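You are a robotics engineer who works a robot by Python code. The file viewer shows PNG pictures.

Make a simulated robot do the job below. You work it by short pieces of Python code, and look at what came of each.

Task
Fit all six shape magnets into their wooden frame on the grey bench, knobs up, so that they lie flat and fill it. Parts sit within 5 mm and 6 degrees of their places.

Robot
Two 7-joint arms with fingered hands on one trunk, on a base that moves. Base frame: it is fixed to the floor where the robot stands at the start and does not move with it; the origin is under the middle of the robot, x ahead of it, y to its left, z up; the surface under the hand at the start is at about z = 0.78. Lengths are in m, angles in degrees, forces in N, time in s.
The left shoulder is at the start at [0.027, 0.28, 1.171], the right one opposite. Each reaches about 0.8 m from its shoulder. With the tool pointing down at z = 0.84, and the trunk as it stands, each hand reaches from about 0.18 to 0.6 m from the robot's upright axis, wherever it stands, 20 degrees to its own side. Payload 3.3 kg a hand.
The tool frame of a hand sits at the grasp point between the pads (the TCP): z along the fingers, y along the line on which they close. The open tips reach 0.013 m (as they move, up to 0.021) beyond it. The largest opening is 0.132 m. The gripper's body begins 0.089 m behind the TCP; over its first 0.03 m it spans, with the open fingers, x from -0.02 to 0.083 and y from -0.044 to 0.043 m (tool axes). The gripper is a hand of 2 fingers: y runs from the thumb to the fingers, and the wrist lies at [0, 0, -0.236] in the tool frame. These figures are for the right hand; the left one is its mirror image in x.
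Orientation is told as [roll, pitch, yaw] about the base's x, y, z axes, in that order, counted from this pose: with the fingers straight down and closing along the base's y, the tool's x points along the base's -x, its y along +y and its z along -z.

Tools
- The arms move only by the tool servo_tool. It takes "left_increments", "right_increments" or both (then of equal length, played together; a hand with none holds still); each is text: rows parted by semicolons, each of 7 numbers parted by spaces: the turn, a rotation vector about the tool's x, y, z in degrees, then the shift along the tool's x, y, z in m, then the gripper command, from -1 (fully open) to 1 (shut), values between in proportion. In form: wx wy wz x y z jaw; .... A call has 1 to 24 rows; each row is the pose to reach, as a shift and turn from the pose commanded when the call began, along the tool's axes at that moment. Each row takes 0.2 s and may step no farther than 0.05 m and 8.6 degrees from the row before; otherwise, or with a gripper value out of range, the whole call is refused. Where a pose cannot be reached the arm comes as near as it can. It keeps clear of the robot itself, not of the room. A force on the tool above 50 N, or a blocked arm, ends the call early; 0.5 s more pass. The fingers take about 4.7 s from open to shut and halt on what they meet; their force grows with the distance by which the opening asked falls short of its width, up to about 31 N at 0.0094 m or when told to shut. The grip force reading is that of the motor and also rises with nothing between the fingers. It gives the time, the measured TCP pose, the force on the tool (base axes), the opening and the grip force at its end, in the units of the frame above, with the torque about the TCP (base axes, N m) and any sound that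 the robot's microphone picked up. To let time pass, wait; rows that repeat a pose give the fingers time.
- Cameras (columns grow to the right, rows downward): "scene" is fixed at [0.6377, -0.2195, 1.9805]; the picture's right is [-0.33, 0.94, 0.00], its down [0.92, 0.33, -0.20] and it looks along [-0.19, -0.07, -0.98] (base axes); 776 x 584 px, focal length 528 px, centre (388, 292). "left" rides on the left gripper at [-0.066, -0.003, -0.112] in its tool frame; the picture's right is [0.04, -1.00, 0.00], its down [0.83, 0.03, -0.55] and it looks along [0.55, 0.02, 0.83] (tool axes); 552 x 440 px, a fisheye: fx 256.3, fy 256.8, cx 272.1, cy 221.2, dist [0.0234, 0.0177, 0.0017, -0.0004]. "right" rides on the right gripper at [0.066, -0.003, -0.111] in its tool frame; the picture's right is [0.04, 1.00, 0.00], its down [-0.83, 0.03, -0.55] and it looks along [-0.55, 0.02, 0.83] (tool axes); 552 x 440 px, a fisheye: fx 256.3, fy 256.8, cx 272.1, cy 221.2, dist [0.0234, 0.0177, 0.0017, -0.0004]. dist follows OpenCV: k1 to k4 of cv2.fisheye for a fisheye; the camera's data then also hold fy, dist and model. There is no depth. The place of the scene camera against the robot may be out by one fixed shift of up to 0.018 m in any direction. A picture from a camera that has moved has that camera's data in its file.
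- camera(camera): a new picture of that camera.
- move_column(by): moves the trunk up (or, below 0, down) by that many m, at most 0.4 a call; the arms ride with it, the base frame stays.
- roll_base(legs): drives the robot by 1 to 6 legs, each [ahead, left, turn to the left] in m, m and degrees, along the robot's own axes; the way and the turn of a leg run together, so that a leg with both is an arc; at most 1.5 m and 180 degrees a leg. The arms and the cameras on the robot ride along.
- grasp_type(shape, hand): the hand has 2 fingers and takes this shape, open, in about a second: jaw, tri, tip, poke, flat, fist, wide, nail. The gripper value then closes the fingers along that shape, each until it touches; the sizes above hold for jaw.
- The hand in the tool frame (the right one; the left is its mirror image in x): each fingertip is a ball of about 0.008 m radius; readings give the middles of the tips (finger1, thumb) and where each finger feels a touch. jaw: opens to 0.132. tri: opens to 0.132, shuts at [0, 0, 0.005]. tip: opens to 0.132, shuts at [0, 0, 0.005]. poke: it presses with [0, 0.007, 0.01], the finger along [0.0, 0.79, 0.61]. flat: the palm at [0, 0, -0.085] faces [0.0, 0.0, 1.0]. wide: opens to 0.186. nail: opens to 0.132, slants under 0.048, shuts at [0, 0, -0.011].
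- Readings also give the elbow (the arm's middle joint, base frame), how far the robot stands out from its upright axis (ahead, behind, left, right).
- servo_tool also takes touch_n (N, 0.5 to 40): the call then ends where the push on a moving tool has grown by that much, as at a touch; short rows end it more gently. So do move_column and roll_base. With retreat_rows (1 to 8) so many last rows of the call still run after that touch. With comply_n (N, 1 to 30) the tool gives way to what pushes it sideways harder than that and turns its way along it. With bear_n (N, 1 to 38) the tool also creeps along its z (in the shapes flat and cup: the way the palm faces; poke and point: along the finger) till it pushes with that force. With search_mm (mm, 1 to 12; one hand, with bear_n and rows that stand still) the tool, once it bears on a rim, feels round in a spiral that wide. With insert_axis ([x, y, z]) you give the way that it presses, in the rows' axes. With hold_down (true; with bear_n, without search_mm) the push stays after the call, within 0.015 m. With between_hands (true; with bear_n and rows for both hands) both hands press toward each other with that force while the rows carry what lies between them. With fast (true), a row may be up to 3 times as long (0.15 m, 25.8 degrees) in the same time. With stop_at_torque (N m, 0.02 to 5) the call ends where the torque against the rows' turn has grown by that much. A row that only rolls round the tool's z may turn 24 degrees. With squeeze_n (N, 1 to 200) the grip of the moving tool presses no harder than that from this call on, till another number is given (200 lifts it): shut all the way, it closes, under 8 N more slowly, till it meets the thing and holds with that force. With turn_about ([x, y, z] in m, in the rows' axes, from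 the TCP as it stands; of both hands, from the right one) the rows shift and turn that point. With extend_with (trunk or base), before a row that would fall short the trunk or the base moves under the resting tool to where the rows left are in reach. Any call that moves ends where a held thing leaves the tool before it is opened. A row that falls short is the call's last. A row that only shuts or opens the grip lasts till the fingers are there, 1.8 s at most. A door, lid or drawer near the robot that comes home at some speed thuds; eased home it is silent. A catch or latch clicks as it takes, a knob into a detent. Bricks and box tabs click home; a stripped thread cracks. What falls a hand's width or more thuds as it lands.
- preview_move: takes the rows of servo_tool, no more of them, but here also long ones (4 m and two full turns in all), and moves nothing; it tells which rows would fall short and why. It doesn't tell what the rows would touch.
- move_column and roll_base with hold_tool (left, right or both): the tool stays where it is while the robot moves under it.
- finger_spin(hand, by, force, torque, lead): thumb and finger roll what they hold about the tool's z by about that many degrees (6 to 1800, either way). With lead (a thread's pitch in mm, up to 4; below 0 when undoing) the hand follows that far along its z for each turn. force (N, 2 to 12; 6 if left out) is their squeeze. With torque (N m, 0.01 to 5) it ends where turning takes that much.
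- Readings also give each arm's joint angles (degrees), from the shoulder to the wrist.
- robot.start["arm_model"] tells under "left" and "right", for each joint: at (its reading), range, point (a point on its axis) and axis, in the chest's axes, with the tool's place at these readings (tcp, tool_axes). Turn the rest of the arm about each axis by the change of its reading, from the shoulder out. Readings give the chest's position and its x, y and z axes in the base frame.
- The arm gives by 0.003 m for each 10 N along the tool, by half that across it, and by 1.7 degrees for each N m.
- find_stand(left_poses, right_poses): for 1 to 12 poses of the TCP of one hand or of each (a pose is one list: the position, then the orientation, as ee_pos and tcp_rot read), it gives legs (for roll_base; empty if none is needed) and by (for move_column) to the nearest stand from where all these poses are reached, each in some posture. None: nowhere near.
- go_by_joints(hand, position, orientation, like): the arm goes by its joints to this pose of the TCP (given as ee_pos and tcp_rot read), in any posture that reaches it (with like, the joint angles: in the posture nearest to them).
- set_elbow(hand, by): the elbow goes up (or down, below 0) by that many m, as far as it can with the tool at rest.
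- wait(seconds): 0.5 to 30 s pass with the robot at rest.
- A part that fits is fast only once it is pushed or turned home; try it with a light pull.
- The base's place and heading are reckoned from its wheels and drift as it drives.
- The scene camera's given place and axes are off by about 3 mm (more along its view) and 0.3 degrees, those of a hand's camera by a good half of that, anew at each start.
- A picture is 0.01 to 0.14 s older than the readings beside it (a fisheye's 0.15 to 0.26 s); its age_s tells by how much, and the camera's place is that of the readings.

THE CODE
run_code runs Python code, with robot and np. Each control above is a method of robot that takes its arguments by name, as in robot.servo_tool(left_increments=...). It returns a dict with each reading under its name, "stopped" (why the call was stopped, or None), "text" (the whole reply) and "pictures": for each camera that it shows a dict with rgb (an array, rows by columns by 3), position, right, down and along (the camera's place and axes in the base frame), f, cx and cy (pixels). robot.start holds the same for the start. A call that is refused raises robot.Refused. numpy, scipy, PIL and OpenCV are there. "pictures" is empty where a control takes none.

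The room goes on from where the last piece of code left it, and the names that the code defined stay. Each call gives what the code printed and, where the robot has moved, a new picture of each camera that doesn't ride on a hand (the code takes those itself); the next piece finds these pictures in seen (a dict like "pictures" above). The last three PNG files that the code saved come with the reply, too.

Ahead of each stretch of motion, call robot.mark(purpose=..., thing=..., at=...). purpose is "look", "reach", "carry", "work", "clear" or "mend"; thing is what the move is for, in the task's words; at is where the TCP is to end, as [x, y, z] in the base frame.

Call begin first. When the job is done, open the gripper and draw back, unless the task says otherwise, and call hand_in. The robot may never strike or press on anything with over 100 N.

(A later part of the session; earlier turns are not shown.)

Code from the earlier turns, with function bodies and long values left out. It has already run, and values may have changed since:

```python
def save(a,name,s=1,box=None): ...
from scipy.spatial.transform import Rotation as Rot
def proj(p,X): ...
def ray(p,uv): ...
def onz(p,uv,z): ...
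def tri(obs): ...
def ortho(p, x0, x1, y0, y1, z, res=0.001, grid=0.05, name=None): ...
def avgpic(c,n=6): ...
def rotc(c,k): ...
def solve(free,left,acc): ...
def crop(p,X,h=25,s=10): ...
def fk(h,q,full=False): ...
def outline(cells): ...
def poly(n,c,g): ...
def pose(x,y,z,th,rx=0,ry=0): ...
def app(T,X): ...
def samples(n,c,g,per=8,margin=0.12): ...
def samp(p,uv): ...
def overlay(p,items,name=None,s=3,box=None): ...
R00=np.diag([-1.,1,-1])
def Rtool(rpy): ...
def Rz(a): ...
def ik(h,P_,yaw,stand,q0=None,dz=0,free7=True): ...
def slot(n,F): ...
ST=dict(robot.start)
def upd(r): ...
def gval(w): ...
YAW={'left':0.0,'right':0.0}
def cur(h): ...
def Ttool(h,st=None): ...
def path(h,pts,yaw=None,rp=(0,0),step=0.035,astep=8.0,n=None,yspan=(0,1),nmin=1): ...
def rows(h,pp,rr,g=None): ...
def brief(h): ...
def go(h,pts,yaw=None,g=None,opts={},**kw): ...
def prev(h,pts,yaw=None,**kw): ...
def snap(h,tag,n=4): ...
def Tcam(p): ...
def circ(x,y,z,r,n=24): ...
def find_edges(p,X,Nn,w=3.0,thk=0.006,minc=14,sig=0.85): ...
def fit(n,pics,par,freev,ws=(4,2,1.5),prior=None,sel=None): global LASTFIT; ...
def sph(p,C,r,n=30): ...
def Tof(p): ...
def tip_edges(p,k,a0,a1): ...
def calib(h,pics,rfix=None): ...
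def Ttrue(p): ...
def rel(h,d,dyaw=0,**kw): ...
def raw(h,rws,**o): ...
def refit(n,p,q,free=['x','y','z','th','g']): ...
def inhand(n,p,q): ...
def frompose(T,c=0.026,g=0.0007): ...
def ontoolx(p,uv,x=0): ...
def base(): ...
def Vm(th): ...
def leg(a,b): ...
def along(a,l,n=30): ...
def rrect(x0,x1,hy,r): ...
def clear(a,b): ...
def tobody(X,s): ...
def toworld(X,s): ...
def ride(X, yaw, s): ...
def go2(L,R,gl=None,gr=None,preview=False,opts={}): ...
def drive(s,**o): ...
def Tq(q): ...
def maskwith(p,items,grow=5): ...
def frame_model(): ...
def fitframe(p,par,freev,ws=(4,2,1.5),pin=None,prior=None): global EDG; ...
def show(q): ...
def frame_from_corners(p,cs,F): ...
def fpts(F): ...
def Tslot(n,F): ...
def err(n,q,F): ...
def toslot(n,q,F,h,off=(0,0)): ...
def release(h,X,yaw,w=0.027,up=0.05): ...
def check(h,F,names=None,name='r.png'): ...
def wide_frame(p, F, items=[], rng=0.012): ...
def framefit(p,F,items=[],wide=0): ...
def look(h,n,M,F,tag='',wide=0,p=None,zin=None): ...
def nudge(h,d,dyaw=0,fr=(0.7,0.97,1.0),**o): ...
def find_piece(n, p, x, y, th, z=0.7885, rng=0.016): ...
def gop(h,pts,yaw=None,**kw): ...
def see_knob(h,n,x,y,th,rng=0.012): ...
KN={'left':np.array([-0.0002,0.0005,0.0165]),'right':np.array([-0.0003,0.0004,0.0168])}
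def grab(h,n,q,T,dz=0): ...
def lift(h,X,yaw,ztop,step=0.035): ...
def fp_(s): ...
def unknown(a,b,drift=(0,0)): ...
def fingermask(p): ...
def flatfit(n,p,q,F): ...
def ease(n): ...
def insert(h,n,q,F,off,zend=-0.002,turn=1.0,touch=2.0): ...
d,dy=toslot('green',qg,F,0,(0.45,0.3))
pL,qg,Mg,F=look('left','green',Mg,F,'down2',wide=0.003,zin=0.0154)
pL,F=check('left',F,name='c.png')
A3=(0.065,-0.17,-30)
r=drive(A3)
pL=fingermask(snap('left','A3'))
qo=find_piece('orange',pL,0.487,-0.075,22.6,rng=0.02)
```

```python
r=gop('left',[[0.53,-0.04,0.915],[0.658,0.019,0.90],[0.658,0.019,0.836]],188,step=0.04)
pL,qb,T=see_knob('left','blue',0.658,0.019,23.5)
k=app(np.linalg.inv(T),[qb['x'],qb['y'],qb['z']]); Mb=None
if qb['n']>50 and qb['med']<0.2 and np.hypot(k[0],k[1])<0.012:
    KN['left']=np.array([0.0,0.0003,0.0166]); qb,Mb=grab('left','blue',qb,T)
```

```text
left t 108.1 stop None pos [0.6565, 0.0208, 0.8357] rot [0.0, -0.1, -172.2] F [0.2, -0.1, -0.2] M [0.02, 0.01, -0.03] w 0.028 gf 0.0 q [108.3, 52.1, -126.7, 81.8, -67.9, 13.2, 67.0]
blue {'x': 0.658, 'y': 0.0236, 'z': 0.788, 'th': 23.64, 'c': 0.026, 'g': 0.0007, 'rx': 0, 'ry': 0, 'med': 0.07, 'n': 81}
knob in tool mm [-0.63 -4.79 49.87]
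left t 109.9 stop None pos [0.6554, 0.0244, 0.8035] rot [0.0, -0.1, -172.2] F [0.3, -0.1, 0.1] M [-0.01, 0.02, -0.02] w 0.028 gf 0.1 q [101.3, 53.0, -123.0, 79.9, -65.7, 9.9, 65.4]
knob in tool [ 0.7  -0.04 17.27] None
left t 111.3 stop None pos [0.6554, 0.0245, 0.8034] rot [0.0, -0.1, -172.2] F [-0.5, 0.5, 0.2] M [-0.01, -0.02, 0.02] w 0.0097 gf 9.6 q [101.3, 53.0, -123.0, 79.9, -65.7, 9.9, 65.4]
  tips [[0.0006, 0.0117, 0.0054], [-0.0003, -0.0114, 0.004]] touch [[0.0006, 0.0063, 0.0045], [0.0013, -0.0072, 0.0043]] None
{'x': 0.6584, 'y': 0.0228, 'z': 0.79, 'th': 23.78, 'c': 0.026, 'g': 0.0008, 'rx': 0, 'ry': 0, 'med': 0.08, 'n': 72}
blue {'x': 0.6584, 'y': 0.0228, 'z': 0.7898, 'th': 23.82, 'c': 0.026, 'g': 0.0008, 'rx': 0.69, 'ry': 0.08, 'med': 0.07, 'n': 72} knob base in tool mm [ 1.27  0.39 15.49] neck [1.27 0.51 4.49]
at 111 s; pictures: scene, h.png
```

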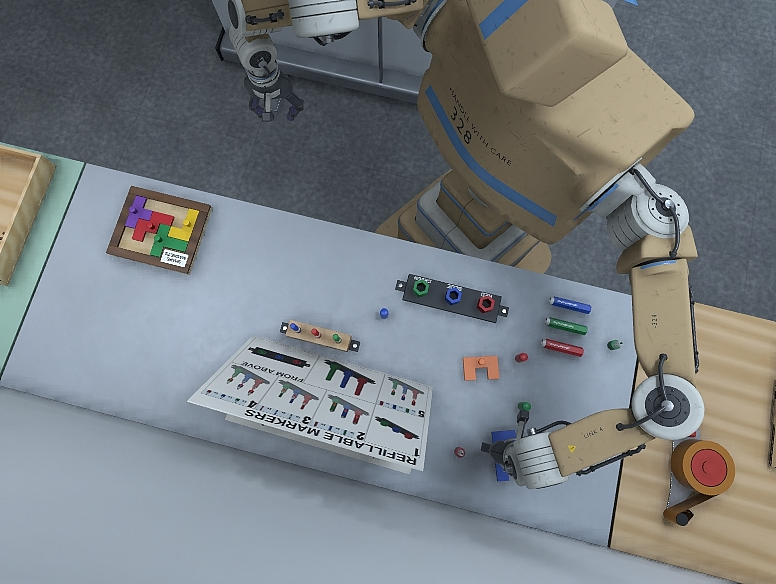

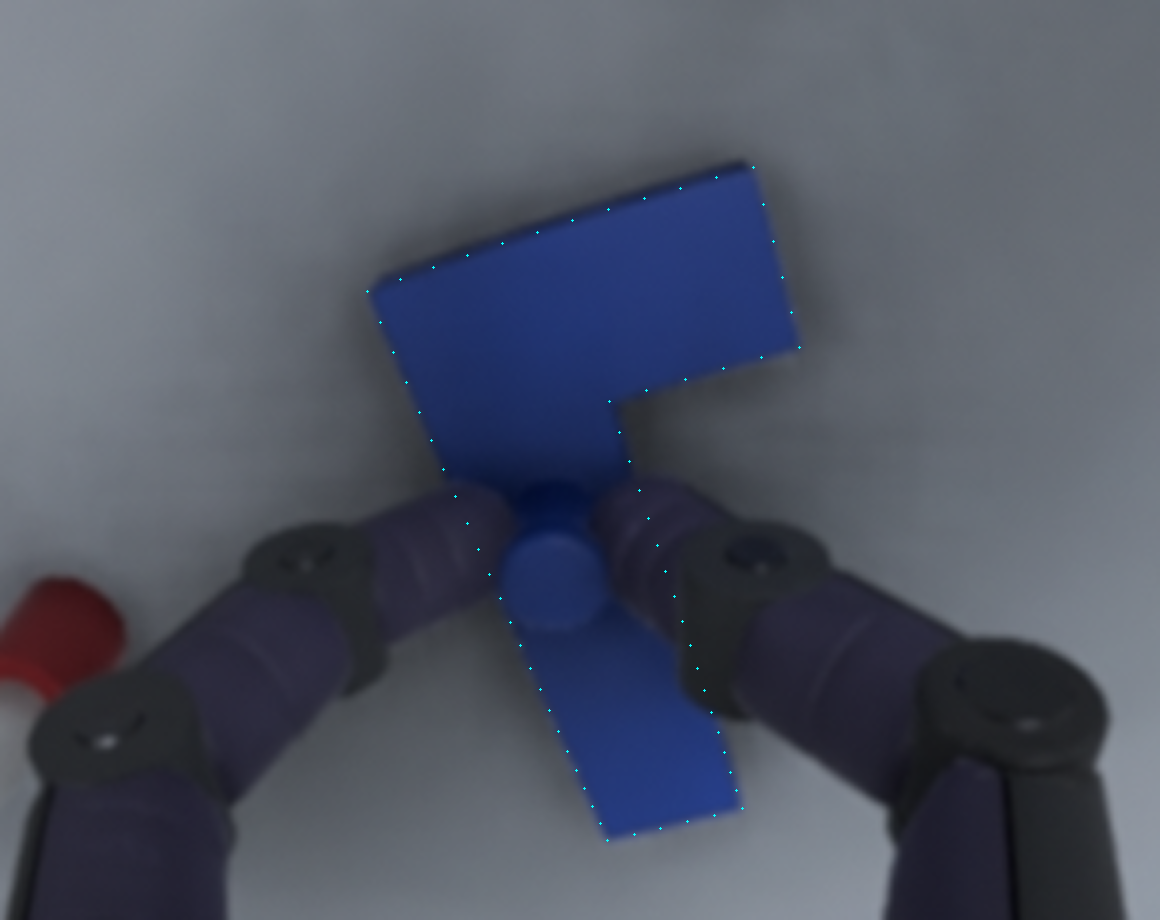

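```python
def lift(h,X,yaw,ztop,step=0.035,via=[]):
    p0,r0=cur(h); pp,rr=path(h,[[p0[0],p0[1],ztop]]+via+[X],yaw,yspan=(0.15,1),step=step,astep=8.3)
    pp=np.vstack([p0+[0,0,0.003],pp]); rr=np.vstack([r0,rr]); assert len(pp)<=24,len(pp)
    a={h+'_increments':rows(h,pp,rr)}; t=robot.preview_move(**a)['text']; assert t.startswith('every row is in reach'),t
    r=upd(robot.servo_tool(**a)); YAW[h]=yaw if not r['stopped'] else YAW[h]; brief(h); print(r.get(h+'_touch')); return r
D3=(0.075,-0.765,-25)
Xl,yl=ride([0.396,-0.877,0.915],cur('left')[1][2]+(-84.9-qb['th']),D3); print(Xl,yl,ik('left',[0.396,-0.877,0.81],79,D3))
robot.mark(purpose='carry',thing='blue shape magnet',at=Xl.tolist())
r=lift('left',Xl,yl,0.92,via=[[0.50,-0.05,0.92]])
pL=fingermask(snap('left','blue up')); qb,Mb=inhand('blue',pL,frompose(Ttrue(pL)@Mb,g=0.0007)); overlay(pL,[('blue',qb)],'h.png',2)
for B3 in [(-0.01,-0.07,50),(-0.015,-0.09,52)]:
    b=tobody(cur('right')[0],base()); print(B3,unknown(base(),B3,(-0.004,0.018)),clear(base(),B3)); print(np.array([toworld(b,s) for s in along(base(),leg(base(),B3),7)]).round(3))
```

```text
[ 0.37702804 -0.31023211  0.915     ] 73.87516239545725 (array([ 88.,  -4., -98.,  85., -82.,  -3.,  14.]), 0.0)
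left t 116.6 stop None pos [0.3794, -0.3115, 0.9138] rot [-0.2, 0.0, 74.3] F [0.1, -0.1, -0.6] M [0.03, 0.02, 0.0] w 0.0098 gf 10.0 q [117.6, -5.1, -110.5, 97.3, -64.3, 22.1, 27.4]
[[0.001, 0.0073, 0.0046], [0.0014, -0.006, 0.0033]]
blue {'x': 0.3774, 'y': -0.3127, 'z': 0.8995, 'th': -89.32, 'rx': 0.95, 'ry': -2.5, 'c': 0.026, 'g': 0.0007, 'med': 0.09, 'n': 67} knob base in tool mm [ 1.12  0.44 15.1 ] neck [1.39 0.77 4.11]
(-0.01, -0.07, 50) 0.0 {'col': 0.047, 'grey': 0.011, 'part': 0.197, 'foot': 0.66, 'legL': 0.023, 'legR': 0.557}
[[ 0.142 -0.666  0.921]
 [ 0.253 -0.612  0.921]
 [ 0.349 -0.534  0.921]
 [ 0.424 -0.437  0.921]
 [ 0.474 -0.324  0.921]
 [ 0.497 -0.203  0.921]
 [ 0.491 -0.081  0.921]]
(-0.015, -0.09, 52) 0.0 {'col': 0.047, 'grey': 0.011, 'part': 0.191, 'foot': 0.645, 'legL': 0.034, 'legR': 0.557}
[[ 0.142 -0.666  0.921]
 [ 0.254 -0.613  0.921]
 [ 0.349 -0.536  0.921]
 [ 0.424 -0.439  0.921]
 [ 0.473 -0.326  0.921]
 [ 0.494 -0.205  0.921]
 [ 0.486 -0.083  0.921]]
at 117 s; pictures: scene, h.png
```

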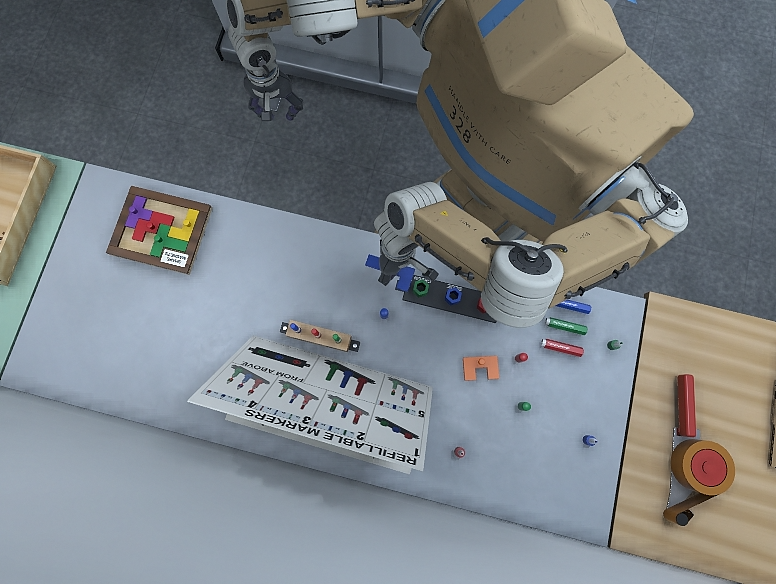

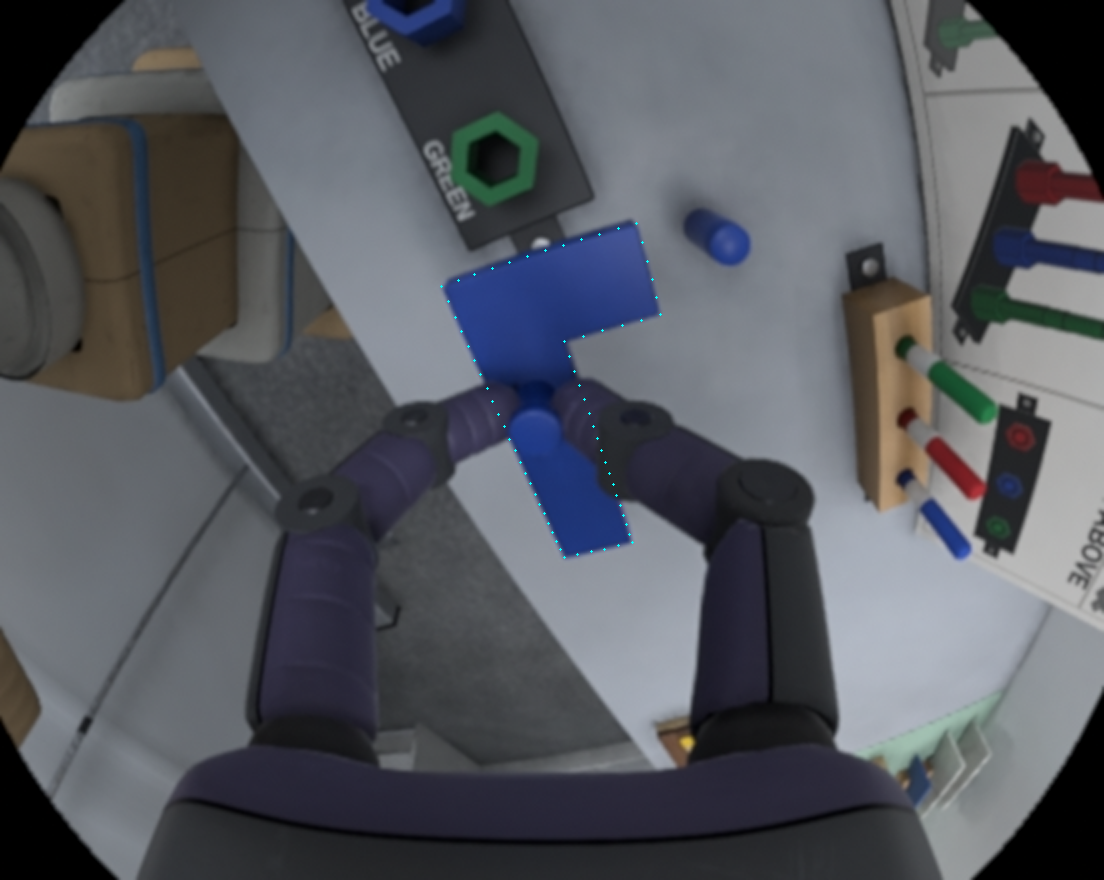

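```python
B3=(-0.012,-0.085,52)
robot.mark(purpose='reach',thing='orange shape magnet',at=[0.49,-0.075,0.803])
r=drive(B3)
pL=fingermask(snap('left','blue up2')); qb,Mb=inhand('blue',pL,frompose(Ttrue(pL)@Mb,g=0.0007))
pR,qo,T=see_knob('right','orange',0.491,-0.075,22.5,rng=0.018)
```

```text
leg [-6.80e-02  1.07e-01  8.22e+01] -> [-1.16e-02 -8.52e-02  5.05e+01] None
left t 120.5 stop None pos [0.175, 0.2033, 0.9138] rot [-0.3, -0.1, 155.3] F [-0.1, 0.5, -1.3] M [0.03, 0.01, 0.03] w 0.0098 gf 10.0 q [117.5, -5.1, -110.5, 97.2, -64.3, 22.1, 27.4]
right t 120.5 stop None pos [0.4881, -0.0856, 0.9205] rot [-0.1, 0.0, -79.1] F [-0.1, 0.9, 0.2] M [-0.01, 0.01, -0.02] w 0.0271 gf 0.1 q [135.5, -12.7, 132.6, 125.6, 42.3, 18.9, -154.5]
blue {'x': 0.1769, 'y': 0.2003, 'z': 0.8997, 'th': -8.21, 'rx': 3.85, 'ry': -0.01, 'c': 0.026, 'g': 0.0007, 'med': 0.17, 'n': 68} knob base in tool mm [ 1.09  0.68 15.47] neck [1.38 1.28 4.49]
orange {'x': 0.4896, 'y': -0.0701, 'z': 0.7894, 'th': 22.1, 'c': 0.026, 'g': 0.0007, 'rx': 0, 'ry': 0, 'med': 0.07, 'n': 96}
knob in tool mm [ 12.36   4.25 136.56]
at 121 s; pictures: scene, h.png
```

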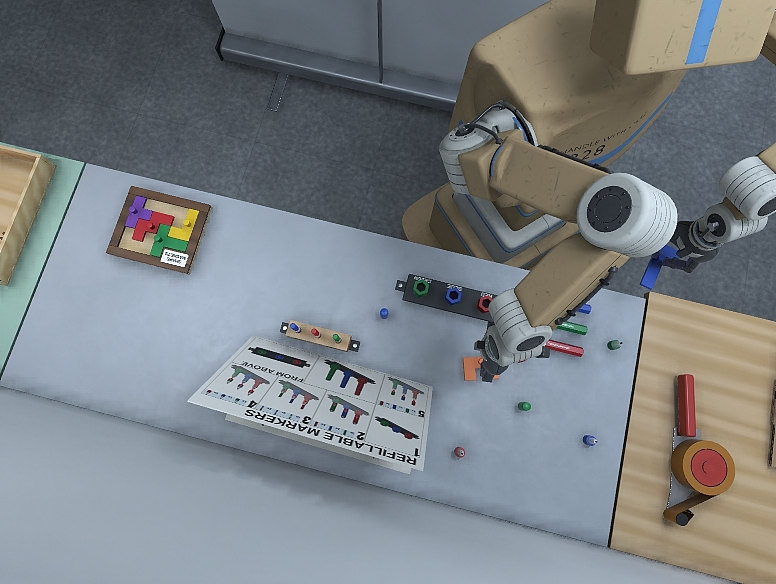

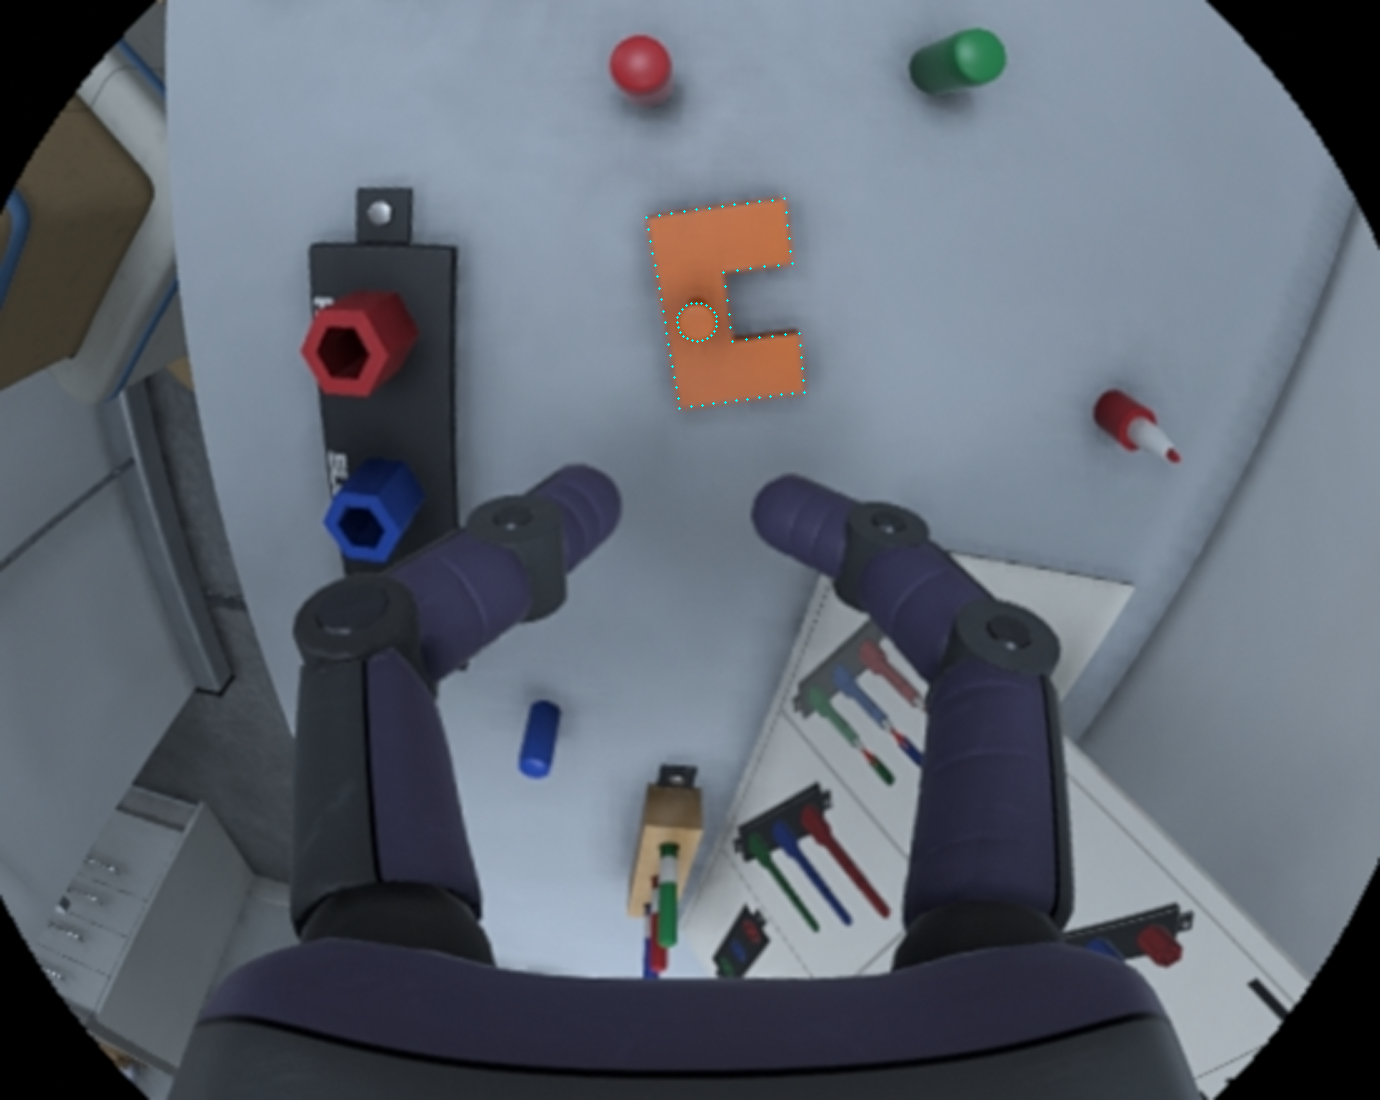

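```python
KN['right']=np.array([-0.0006,0.0,0.0183])
d=np.array([qo['x'],qo['y'],0.790+0.026])-app(T,KN['right']); p0,_=cur('right')
r=gop('right',[p0+[d[0],d[1],d[2]/2],p0+d],284,step=0.025)
pR,qo,T=see_knob('right','orange',qo['x'],qo['y'],22.2,rng=0.006)
qo,Mo=grab('right','orange',qo,T)
```

```text
right t 122.9 stop None pos [0.4899, -0.0711, 0.8297] rot [0.0, -0.2, -76.2] F [-0.1, 0.2, 0.3] M [0.02, 0.0, -0.01] w 0.0271 gf 0.0 q [117.9, -12.0, 136.4, 119.0, 43.3, 5.1, -151.3]
orange {'x': 0.4889, 'y': -0.0696, 'z': 0.7891, 'th': 22.07, 'c': 0.026, 'g': 0.0007, 'rx': 0, 'ry': 0, 'med': 0.09, 'n': 73}
knob in tool mm [ 0.4   0.12 44.04]
right t 124.3 stop None pos [0.4898, -0.071, 0.8038] rot [-0.1, -0.1, -76.2] F [0.0, 1.5, 0.4] M [-0.01, 0.0, -0.02] w 0.0271 gf 0.0 q [111.7, -12.9, 134.8, 116.3, 46.0, 1.4, -149.1]
knob in tool [-1.95  0.97 18.95] None
right t 125.6 stop None pos [0.49, -0.0712, 0.8037] rot [0.0, -0.2, -76.2] F [0.3, -0.4, 0.0] M [0.03, 0.01, 0.0] w 0.0103 gf 9.4 q [111.7, -12.9, 134.8, 116.3, 46.0, 1.4, -149.1]
  tips [[0.0004, 0.0133, 0.0036], [-0.0007, -0.01, 0.0038]] touch [[-0.0001, 0.0085, 0.0042], [-0.0001, -0.0051, 0.0041]] None
{'x': 0.4925, 'y': -0.0704, 'z': 0.7902, 'th': 22.48, 'c': 0.026, 'g': 0.0007, 'rx': 0, 'ry': 0, 'med': 0.12, 'n': 61}
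orange {'x': 0.4925, 'y': -0.0704, 'z': 0.7904, 'th': 22.25, 'c': 0.026, 'g': 0.0007, 'rx': -0.6, 'ry': 1.25, 'med': 0.09, 'n': 61} knob base in tool mm [-1.66  1.7  17.43] neck [-1.64  1.94  6.43]
at 126 s; pictures: scene, h.png
```

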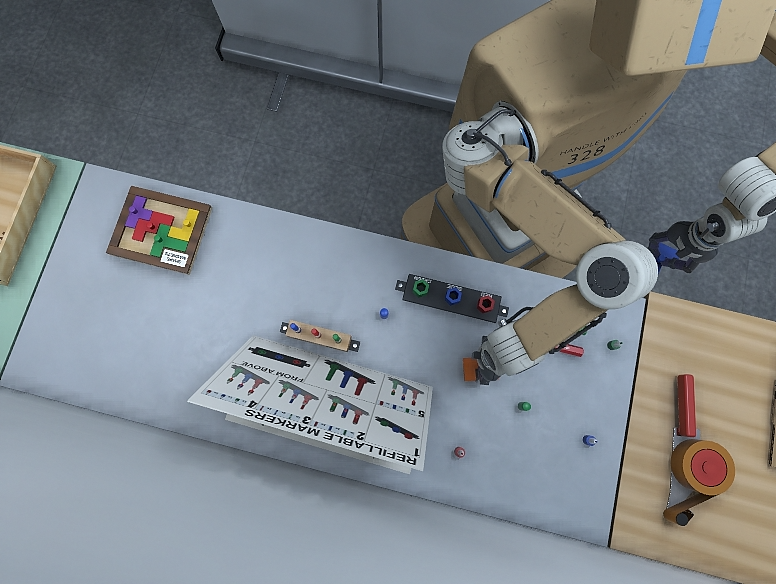

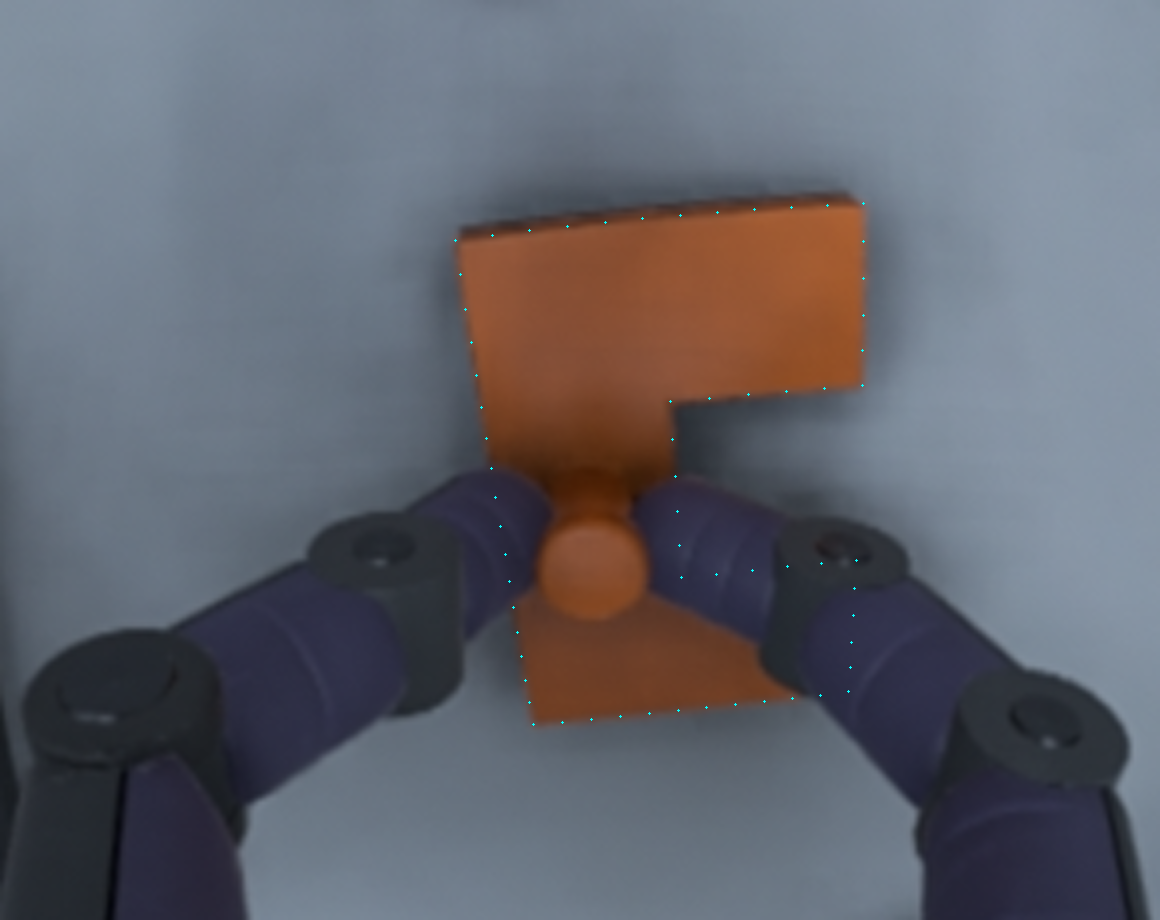

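```python
for C3 in [(0.085,-0.53,0),(0.06,-0.55,8),(0.05,-0.58,15)]:
    print(C3,clear(base(),C3),unknown(base(),C3,(-0.002,0.014)),ik('right',[0.502,-0.917,0.815],87,C3),tobody([0.502,-0.917,0.9],np.array(C3)).round(3))
    b=np.array([0.29,-0.40,0.94]); print(np.array([toworld(b,s) for s in along(base(),leg(base(),C3),8)]).round(3).tolist())
    print('  to D3',clear(C3,D3))
```

```text
(0.085, -0.53, 0) {'col': 0.042, 'grey': 0.009, 'part': 0.194, 'foot': 0.299, 'legL': 0.12, 'legR': 0.241} 0.0 (array([100., -15., 118.,  87.,  65.,   9.,  20.]), 0.0) [ 0.417 -0.387  0.9  ]
[[0.482, -0.116, 0.94], [0.511, -0.233, 0.94], [0.526, -0.354, 0.94], [0.525, -0.475, 0.94], [0.51, -0.595, 0.94], [0.479, -0.712, 0.94], [0.434, -0.824, 0.94], [0.375, -0.93, 0.94]]
  to D3 {'col': 0.068, 'grey': 0.036, 'part': 0.231, 'foot': 0.149, 'legL': 0.46, 'legR': 0.094}
(0.06, -0.55, 8) {'col': 0.061, 'grey': 0.027, 'part': 0.194, 'foot': 0.262, 'legL': 0.12, 'legR': 0.252} 0.0 (array([103.,  -9., 121.,  94.,  60.,   9.,  16.]), 0.0) [ 0.387 -0.425  0.9  ]
[[0.482, -0.116, 0.94], [0.507, -0.229, 0.94], [0.52, -0.344, 0.94], [0.521, -0.46, 0.94], [0.509, -0.576, 0.94], [0.485, -0.689, 0.94], [0.45, -0.8, 0.94], [0.403, -0.906, 0.94]]
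  to D3 {'col': 0.08, 'grey': 0.047, 'part': 0.231, 'foot': 0.149, 'legL': 0.456, 'legR': 0.09}
(0.05, -0.58, 15) {'col': 0.071, 'grey': 0.036, 'part': 0.194, 'foot': 0.235, 'legL': 0.12, 'legR': 0.248} 0.0 (array([104.,  -7., 120., 102.,  60.,   6.,  14.]), 0.0) [ 0.349 -0.443  0.9  ]
[[0.482, -0.116, 0.94], [0.504, -0.226, 0.94], [0.517, -0.338, 0.94], [0.52, -0.451, 0.94], [0.513, -0.564, 0.94], [0.497, -0.675, 0.94], [0.47, -0.785, 0.94], [0.434, -0.891, 0.94]]
  to D3 {'col': 0.085, 'grey': 0.051, 'part': 0.231, 'foot': 0.149, 'legL': 0.471, 'legR': 0.084}
at 126 s; pictures: none, as the robot has not moved
```

```python
C3=(0.045,-0.58,15)
Xr=toworld(np.array([0.30,-0.41,0.945]),base()); print(Xr,cur('right'))
robot.mark(purpose='carry',thing='orange shape magnet',at=[0.502,-0.917,0.815])
r=lift('right',Xr,cur('right')[1][2]-112,0.91)
pR=fingermask(snap('right','orange up')); qo,Mo=inhand('orange',pR,frompose(Ttrue(pR)@Mo,g=0.0007))
assert abs(Mo[0,3])<0.004 and Mo[2,3]<0.022 and ST['right_grip_force']>3
r=drive(C3)
pL=fingermask(snap('left','blue up3')); qb,Mb=inhand('blue',pL,frompose(Ttrue(pL)@Mb,g=0.0007))
pR,qo,Mo,F=look('right','orange',Mo,dict(F,x=0.447,y=-0.882,z=0.802,rx=0,ry=0,th=5.0),'over frame',wide=0.02,zin=0.0174)
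```

```text
[ 0.49568955 -0.1146047   0.945     ] (array([ 0.49  , -0.0712,  0.8037]), array([ 0.000e+00, -2.000e-01,  2.838e+02]))
right t 130.0 stop None pos [0.4959, -0.1141, 0.9449] rot [-0.3, -0.2, 171.9] F [1.0, 0.0, 0.0] M [-0.01, -0.02, -0.01] w 0.0103 gf 10.4 q [139.5, -10.0, 127.8, 127.5, 42.0, 22.6, -52.3]
[[0.0002, 0.008, 0.0041], [0.0, -0.0047, 0.004]]
orange {'x': 0.4939, 'y': -0.1151, 'z': 0.9326, 'th': -90.22, 'rx': 3.18, 'ry': 0.28, 'c': 0.026, 'g': 0.0007, 'med': 0.12, 'n': 49} knob base in tool mm [-1.47  1.7  15.78] neck [-1.36  2.24  4.79]
leg [ -0.224  -0.454 -35.5  ] -> [ 0.0453 -0.5771 14.7   ] None
left t 133.4 stop None pos [0.3669, -0.455, 0.9136] rot [-0.2, -0.1, 119.6] F [-1.5, 0.4, 0.0] M [0.03, 0.01, 0.01] w 0.009 gf 10.1 q [117.4, -4.9, -110.7, 97.3, -64.2, 22.0, 27.2]
right t 133.4 stop None pos [0.4416, -0.9008, 0.9449] rot [-0.1, 0.2, 136.2] F [0.2, -0.7, -0.6] M [-0.01, -0.01, 0.01] w 0.0102 gf 10.3 q [139.5, -10.5, 128.0, 127.4, 41.9, 22.6, -51.9]
blue {'x': 0.366, 'y': -0.4588, 'z': 0.8986, 'th': -43.92, 'rx': 2.01, 'ry': -0.73, 'c': 0.026, 'g': 0.0007, 'med': 0.08, 'n': 56} knob base in tool mm [ 1.34  0.37 15.67] neck [1.59 0.61 4.67]
orange {'x': 0.4387, 'y': -0.901, 'z': 0.9332, 'th': -125.58, 'rx': 2.25, 'ry': -0.44, 'c': 0.026, 'g': 0.0005, 'med': 0.11, 'n': 61} in tool [-2.02  1.9  17.02]
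frame {'x': 0.4459, 'y': -0.8781, 'z': 0.8046, 'th': 4.88, 'c': 0.026, 'g': -0.0002, 'rx': -0.11, 'ry': -0.04, 'med': 0.12, 'n': 90, 'w': 0.0196} {0: (8, -0.74), 1: (9, -0.28), 5: (1, 0.19), 10: (19, -0.1), 11: (30, -0.07), 12: (12, -0.02), 13: (11, 0.1)}
  (n 31 med 0.09)  red against its place (mm, deg): {'dx': 0.26, 'dy': -0.13, 'dz': -0.8, 'dth': 0.03, 'rx': -0.0, 'ry': -0.0}
  (n 28 med 0.10)  purple against its place (mm, deg): {'dx': -0.28, 'dy': 0.6, 'dz': -0.8, 'dth': -0.34, 'rx': -0.0, 'ry': -0.0}
  (n 37 med 0.10)  yellow against its place (mm, deg): {'dx': -0.36, 'dy': 0.79, 'dz': -0.8, 'dth': -0.12, 'rx': -0.0, 'ry': -0.0}
  (n 67 med 0.15)  green against its place (mm, deg): {'dx': -1.0, 'dy': 0.25, 'dz': -0.8, 'dth': 0.29, 'rx': -0.0, 'ry': -0.0}
  orange against its place (mm, deg): {'dx': -61.02, 'dy': 16.59, 'dz': 128.51, 'dth': 49.54, 'rx': 2.32, 'ry': -0.6}
at 133 s; pictures: scene, r.png
```

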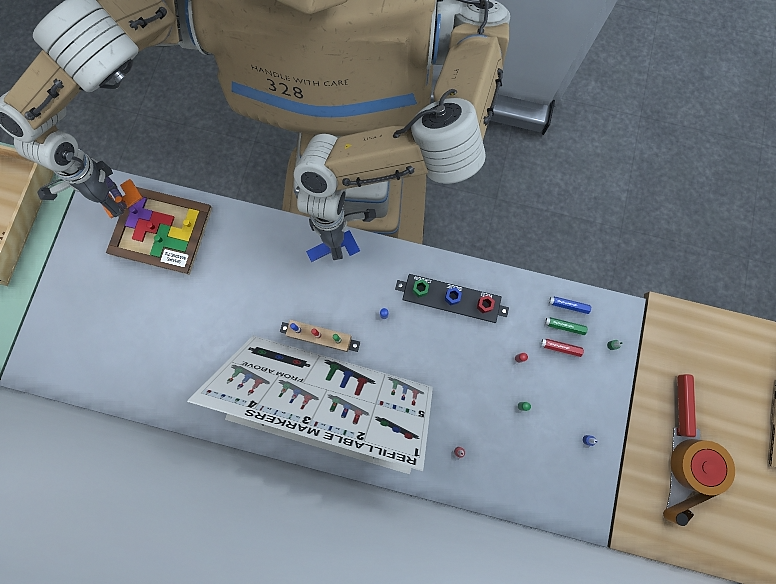

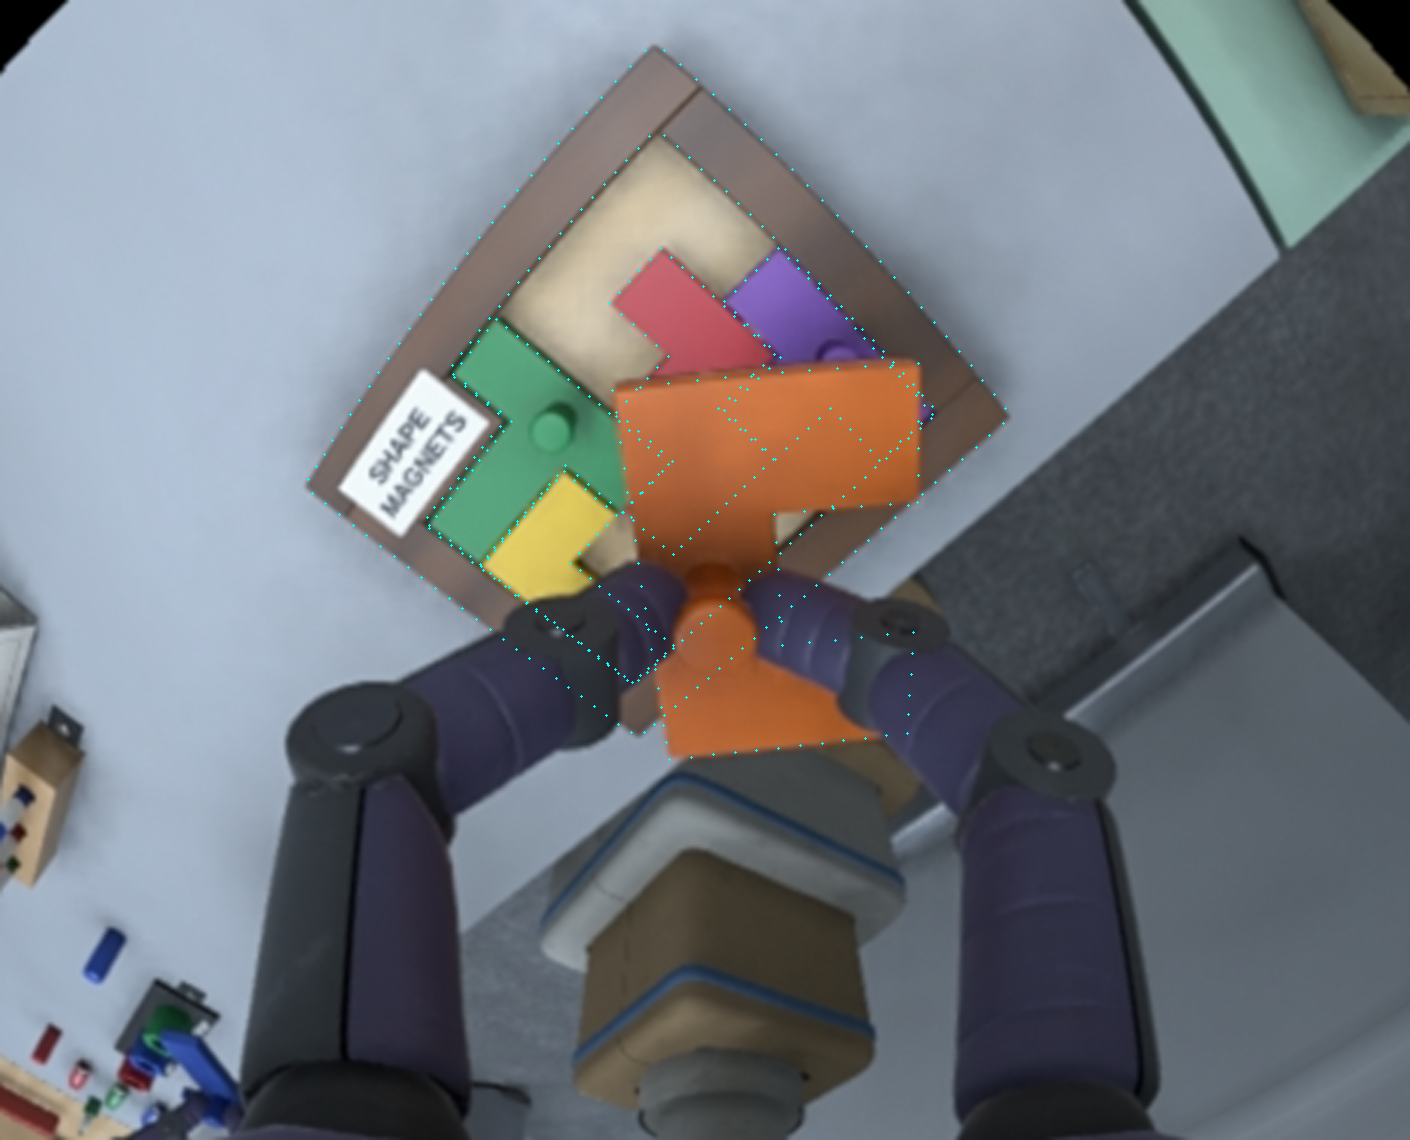

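```python
def hover(h,n,p,M,F,hh=0.012,off=(0,0),zF=None,lev=0.8):
    Fl=dict(F,rx=0,ry=0,z=zF or F['z']); Tp=Tslot(n,Fl); Tp[:3,3]+=Tq(Fl)[:3,:3]@np.array([off[0]*1e-3,off[1]*1e-3,hh])
    e=Rot.from_matrix(Tp[:3,:3]@M[:3,:3].T@R00).as_euler('xyz',degrees=True); e[:2]*=lev; X=Tp[:3,3]-Rtool(e)@M[:3,3]
    T=Ttrue(p); p0,r0=cur(h); e0=Rot.from_matrix(T[:3,:3]@R00).as_euler('xyz',degrees=True)
    d=X-T[:3,3]; yaw=r0[2]+(e[2]-e0[2]+180)%360-180; print('to',(p0+d).round(4),e.round(2))
    return gop(h,[p0+[d[0],d[1],d[2]*0.45],p0+d],yaw,rp=(e[0],e[1]),step=0.022,yspan=(0,0.75))
r=hover('right','orange',pR,Mo,F,0.012,zF=0.803)
pR,qo,Mo,F=look('right','orange',Mo,dict(F,rx=0,ry=0,z=0.802),'hover',wide=0.006,zin=0.0172)
```

```text
to [ 0.5034 -0.9142  0.8267] [ 1.47  1.04 86.6 ]
right t 136.8 stop None pos [0.5014, -0.9145, 0.8281] rot [1.3, 0.9, 86.8] F [-0.1, 0.0, -0.2] M [-0.01, -0.02, 0.02] w 0.0102 gf 10.0 q [110.6, -5.1, 126.6, 103.7, 51.5, 11.9, 12.0]
orange {'x': 0.4981, 'y': -0.914, 'z': 0.814, 'th': -174.89, 'rx': 0.44, 'ry': -0.09, 'c': 0.026, 'g': 0.0007, 'med': 0.09, 'n': 62} in tool [-2.08  1.86 16.97]
frame {'x': 0.4427, 'y': -0.8796, 'z': 0.8025, 'th': 4.79, 'c': 0.026, 'g': -0.0002, 'rx': -0.24, 'ry': 0.16, 'med': 0.1, 'n': 85, 'w': 0.0196} {5: (9, 0.01), 10: (21, 0.01), 11: (23, -0.03), 12: (14, 0.07), 13: (18, -0.01)}
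  (n 21 med 0.04)  red against its place (mm, deg): {'dx': -0.24, 'dy': -0.08, 'dz': -0.8, 'dth': -0.02, 'rx': -0.0, 'ry': -0.0}
  (n 70 med 0.10)  purple against its place (mm, deg): {'dx': -0.43, 'dy': -0.31, 'dz': -0.8, 'dth': 0.06, 'rx': -0.0, 'ry': -0.0}
  (n 24 med 0.09)  yellow against its place (mm, deg): {'dx': -0.7, 'dy': 1.24, 'dz': -0.8, 'dth': -0.27, 'rx': -0.0, 'ry': -0.0}
  (n 37 med 0.10)  green against its place (mm, deg): {'dx': -0.86, 'dy': 0.25, 'dz': -0.8, 'dth': 0.37, 'rx': -0.0, 'ry': 0.0}
  orange against its place (mm, deg): {'dx': 0.28, 'dy': 0.1, 'dz': 11.51, 'dth': 0.33, 'rx': 0.66, 'ry': -0.32}
at 137 s; pictures: scene, r.png
```

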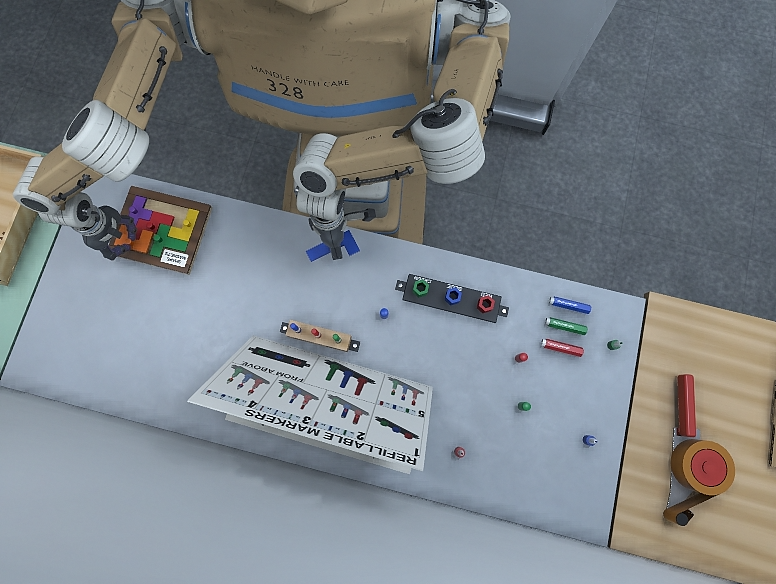

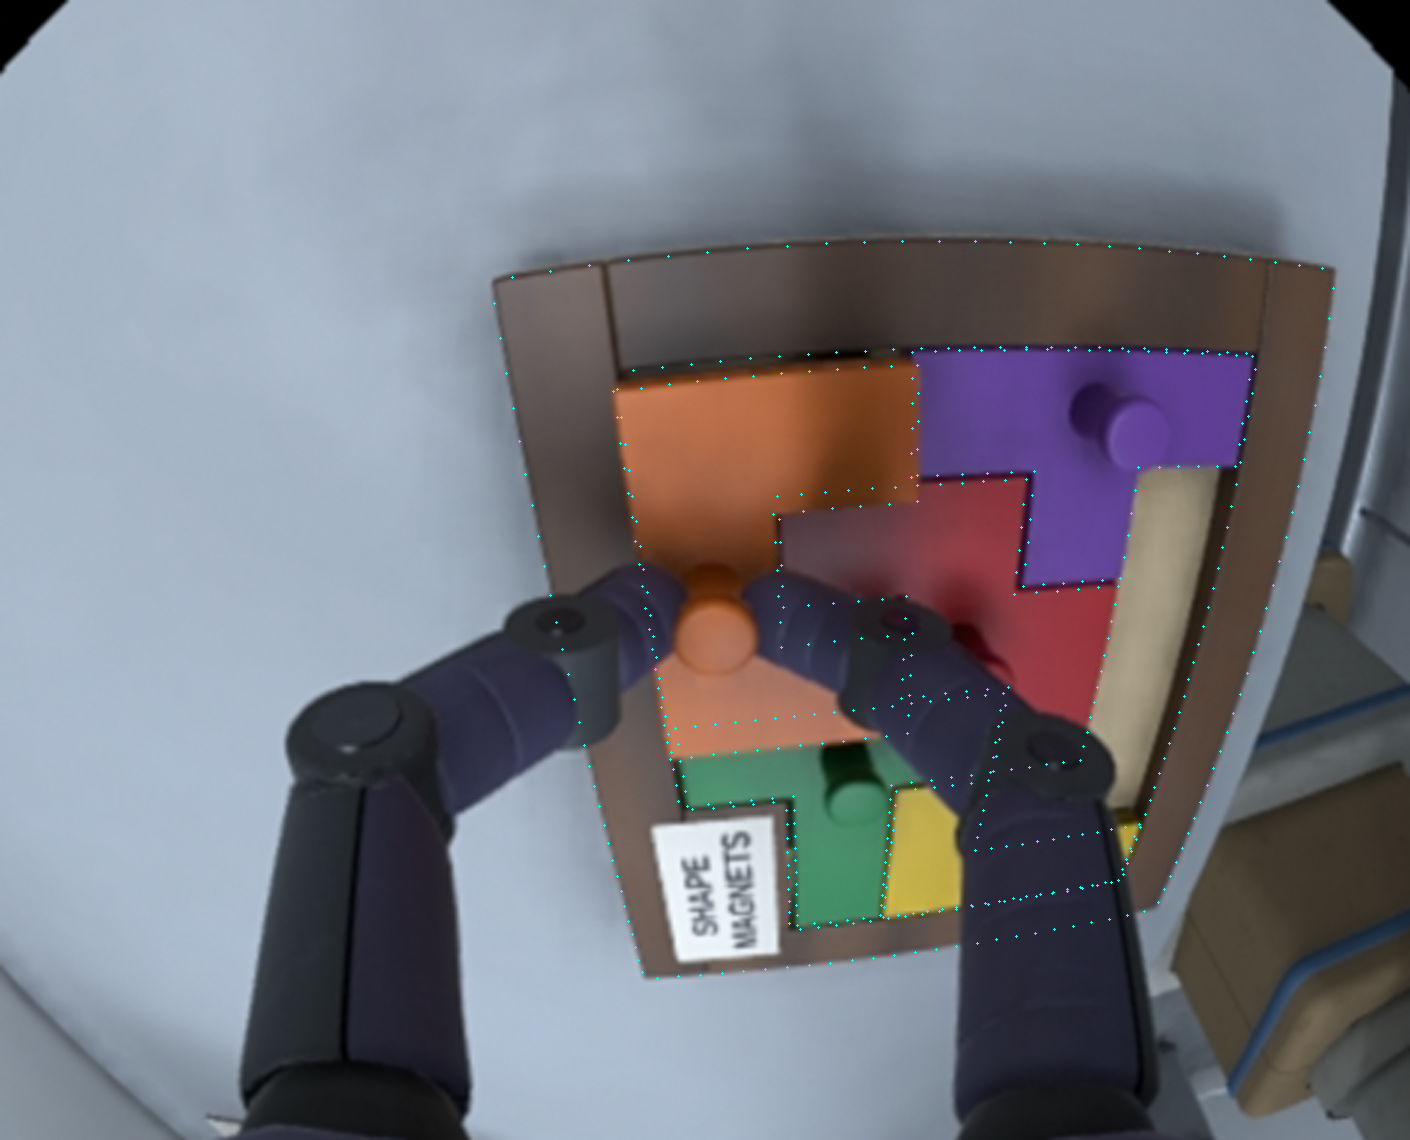

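```python
d,dy=toslot('orange',qo,F,0.0072,(-0.3,0.1))
r=nudge('right',d,dy,fr=(0.3,0.6,0.85,0.97,1.0))
pR,qo,Mo,F=look('right','orange',Mo,F,'hover2',wide=0.003,zin=0.0171)
e=err('orange',qo,F)
if -1.0<e['dx']<0.5 and -0.5<e['dy']<0.8:
    r=insert('right','orange',qo,F,(0.5*(e['dx']-0.25),0.5*(e['dy']+0.1)),turn=0)
    pR,qo,Mo,F=look('right','orange',Mo,F,'down',wide=0.003,zin=0.0171)
```

```text
orange against its place (mm, deg): {'dx': 0.28, 'dy': 0.1, 'dz': 11.51, 'dth': 0.33, 'rx': 0.66, 'ry': -0.32}
right t 138.3 stop None pos [0.5022, -0.9147, 0.8227] rot [1.5, 1.0, 86.4] F [1.1, -0.2, -0.7] M [-0.02, -0.04, 0.03] w 0.0088 gf 10.3 q [110.0, -4.9, 127.0, 103.4, 51.3, 11.4, 12.6]
orange {'x': 0.4992, 'y': -0.915, 'z': 0.8097, 'th': -175.34, 'rx': 0.13, 'ry': 0.84, 'c': 0.026, 'g': 0.0007, 'med': 0.1, 'n': 62} in tool [-1.94  1.82 16.9 ]
frame {'x': 0.4451, 'y': -0.8792, 'z': 0.8024, 'th': 4.72, 'c': 0.026, 'g': -0.0002, 'rx': -0.23, 'ry': 0.1, 'med': 0.09, 'n': 85, 'w': 0.0196} {5: (8, 0.01), 10: (21, 0.01), 11: (24, -0.01), 12: (14, 0.02), 13: (18, -0.0)}
  (n 18 med 0.05)  red against its place (mm, deg): {'dx': -0.16, 'dy': 0.02, 'dz': -0.8, 'dth': -0.21, 'rx': 0.0, 'ry': 0.0}
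  (n 70 med 0.10)  purple against its place (mm, deg): {'dx': -0.46, 'dy': -0.31, 'dz': -0.8, 'dth': 0.03, 'rx': -0.0, 'ry': 0.0}
  (n 25 med 0.02)  yellow against its place (mm, deg): {'dx': -0.63, 'dy': 1.41, 'dz': -0.8, 'dth': -0.5, 'rx': -0.0, 'ry': 0.0}
  (n 41 med 0.10)  green against its place (mm, deg): {'dx': -0.69, 'dy': 0.2, 'dz': -0.8, 'dth': 0.54, 'rx': -0.0, 'ry': 0.0}
  orange against its place (mm, deg): {'dx': -1.02, 'dy': -1.19, 'dz': 7.19, 'dth': -0.06, 'rx': 0.42, 'ry': 0.7}
  orange against its place (mm, deg): {'dx': -1.02, 'dy': -1.19, 'dz': 7.19, 'dth': -0.06, 'rx': 0.42, 'ry': 0.7}
at 138 s; pictures: scene, r.png
```

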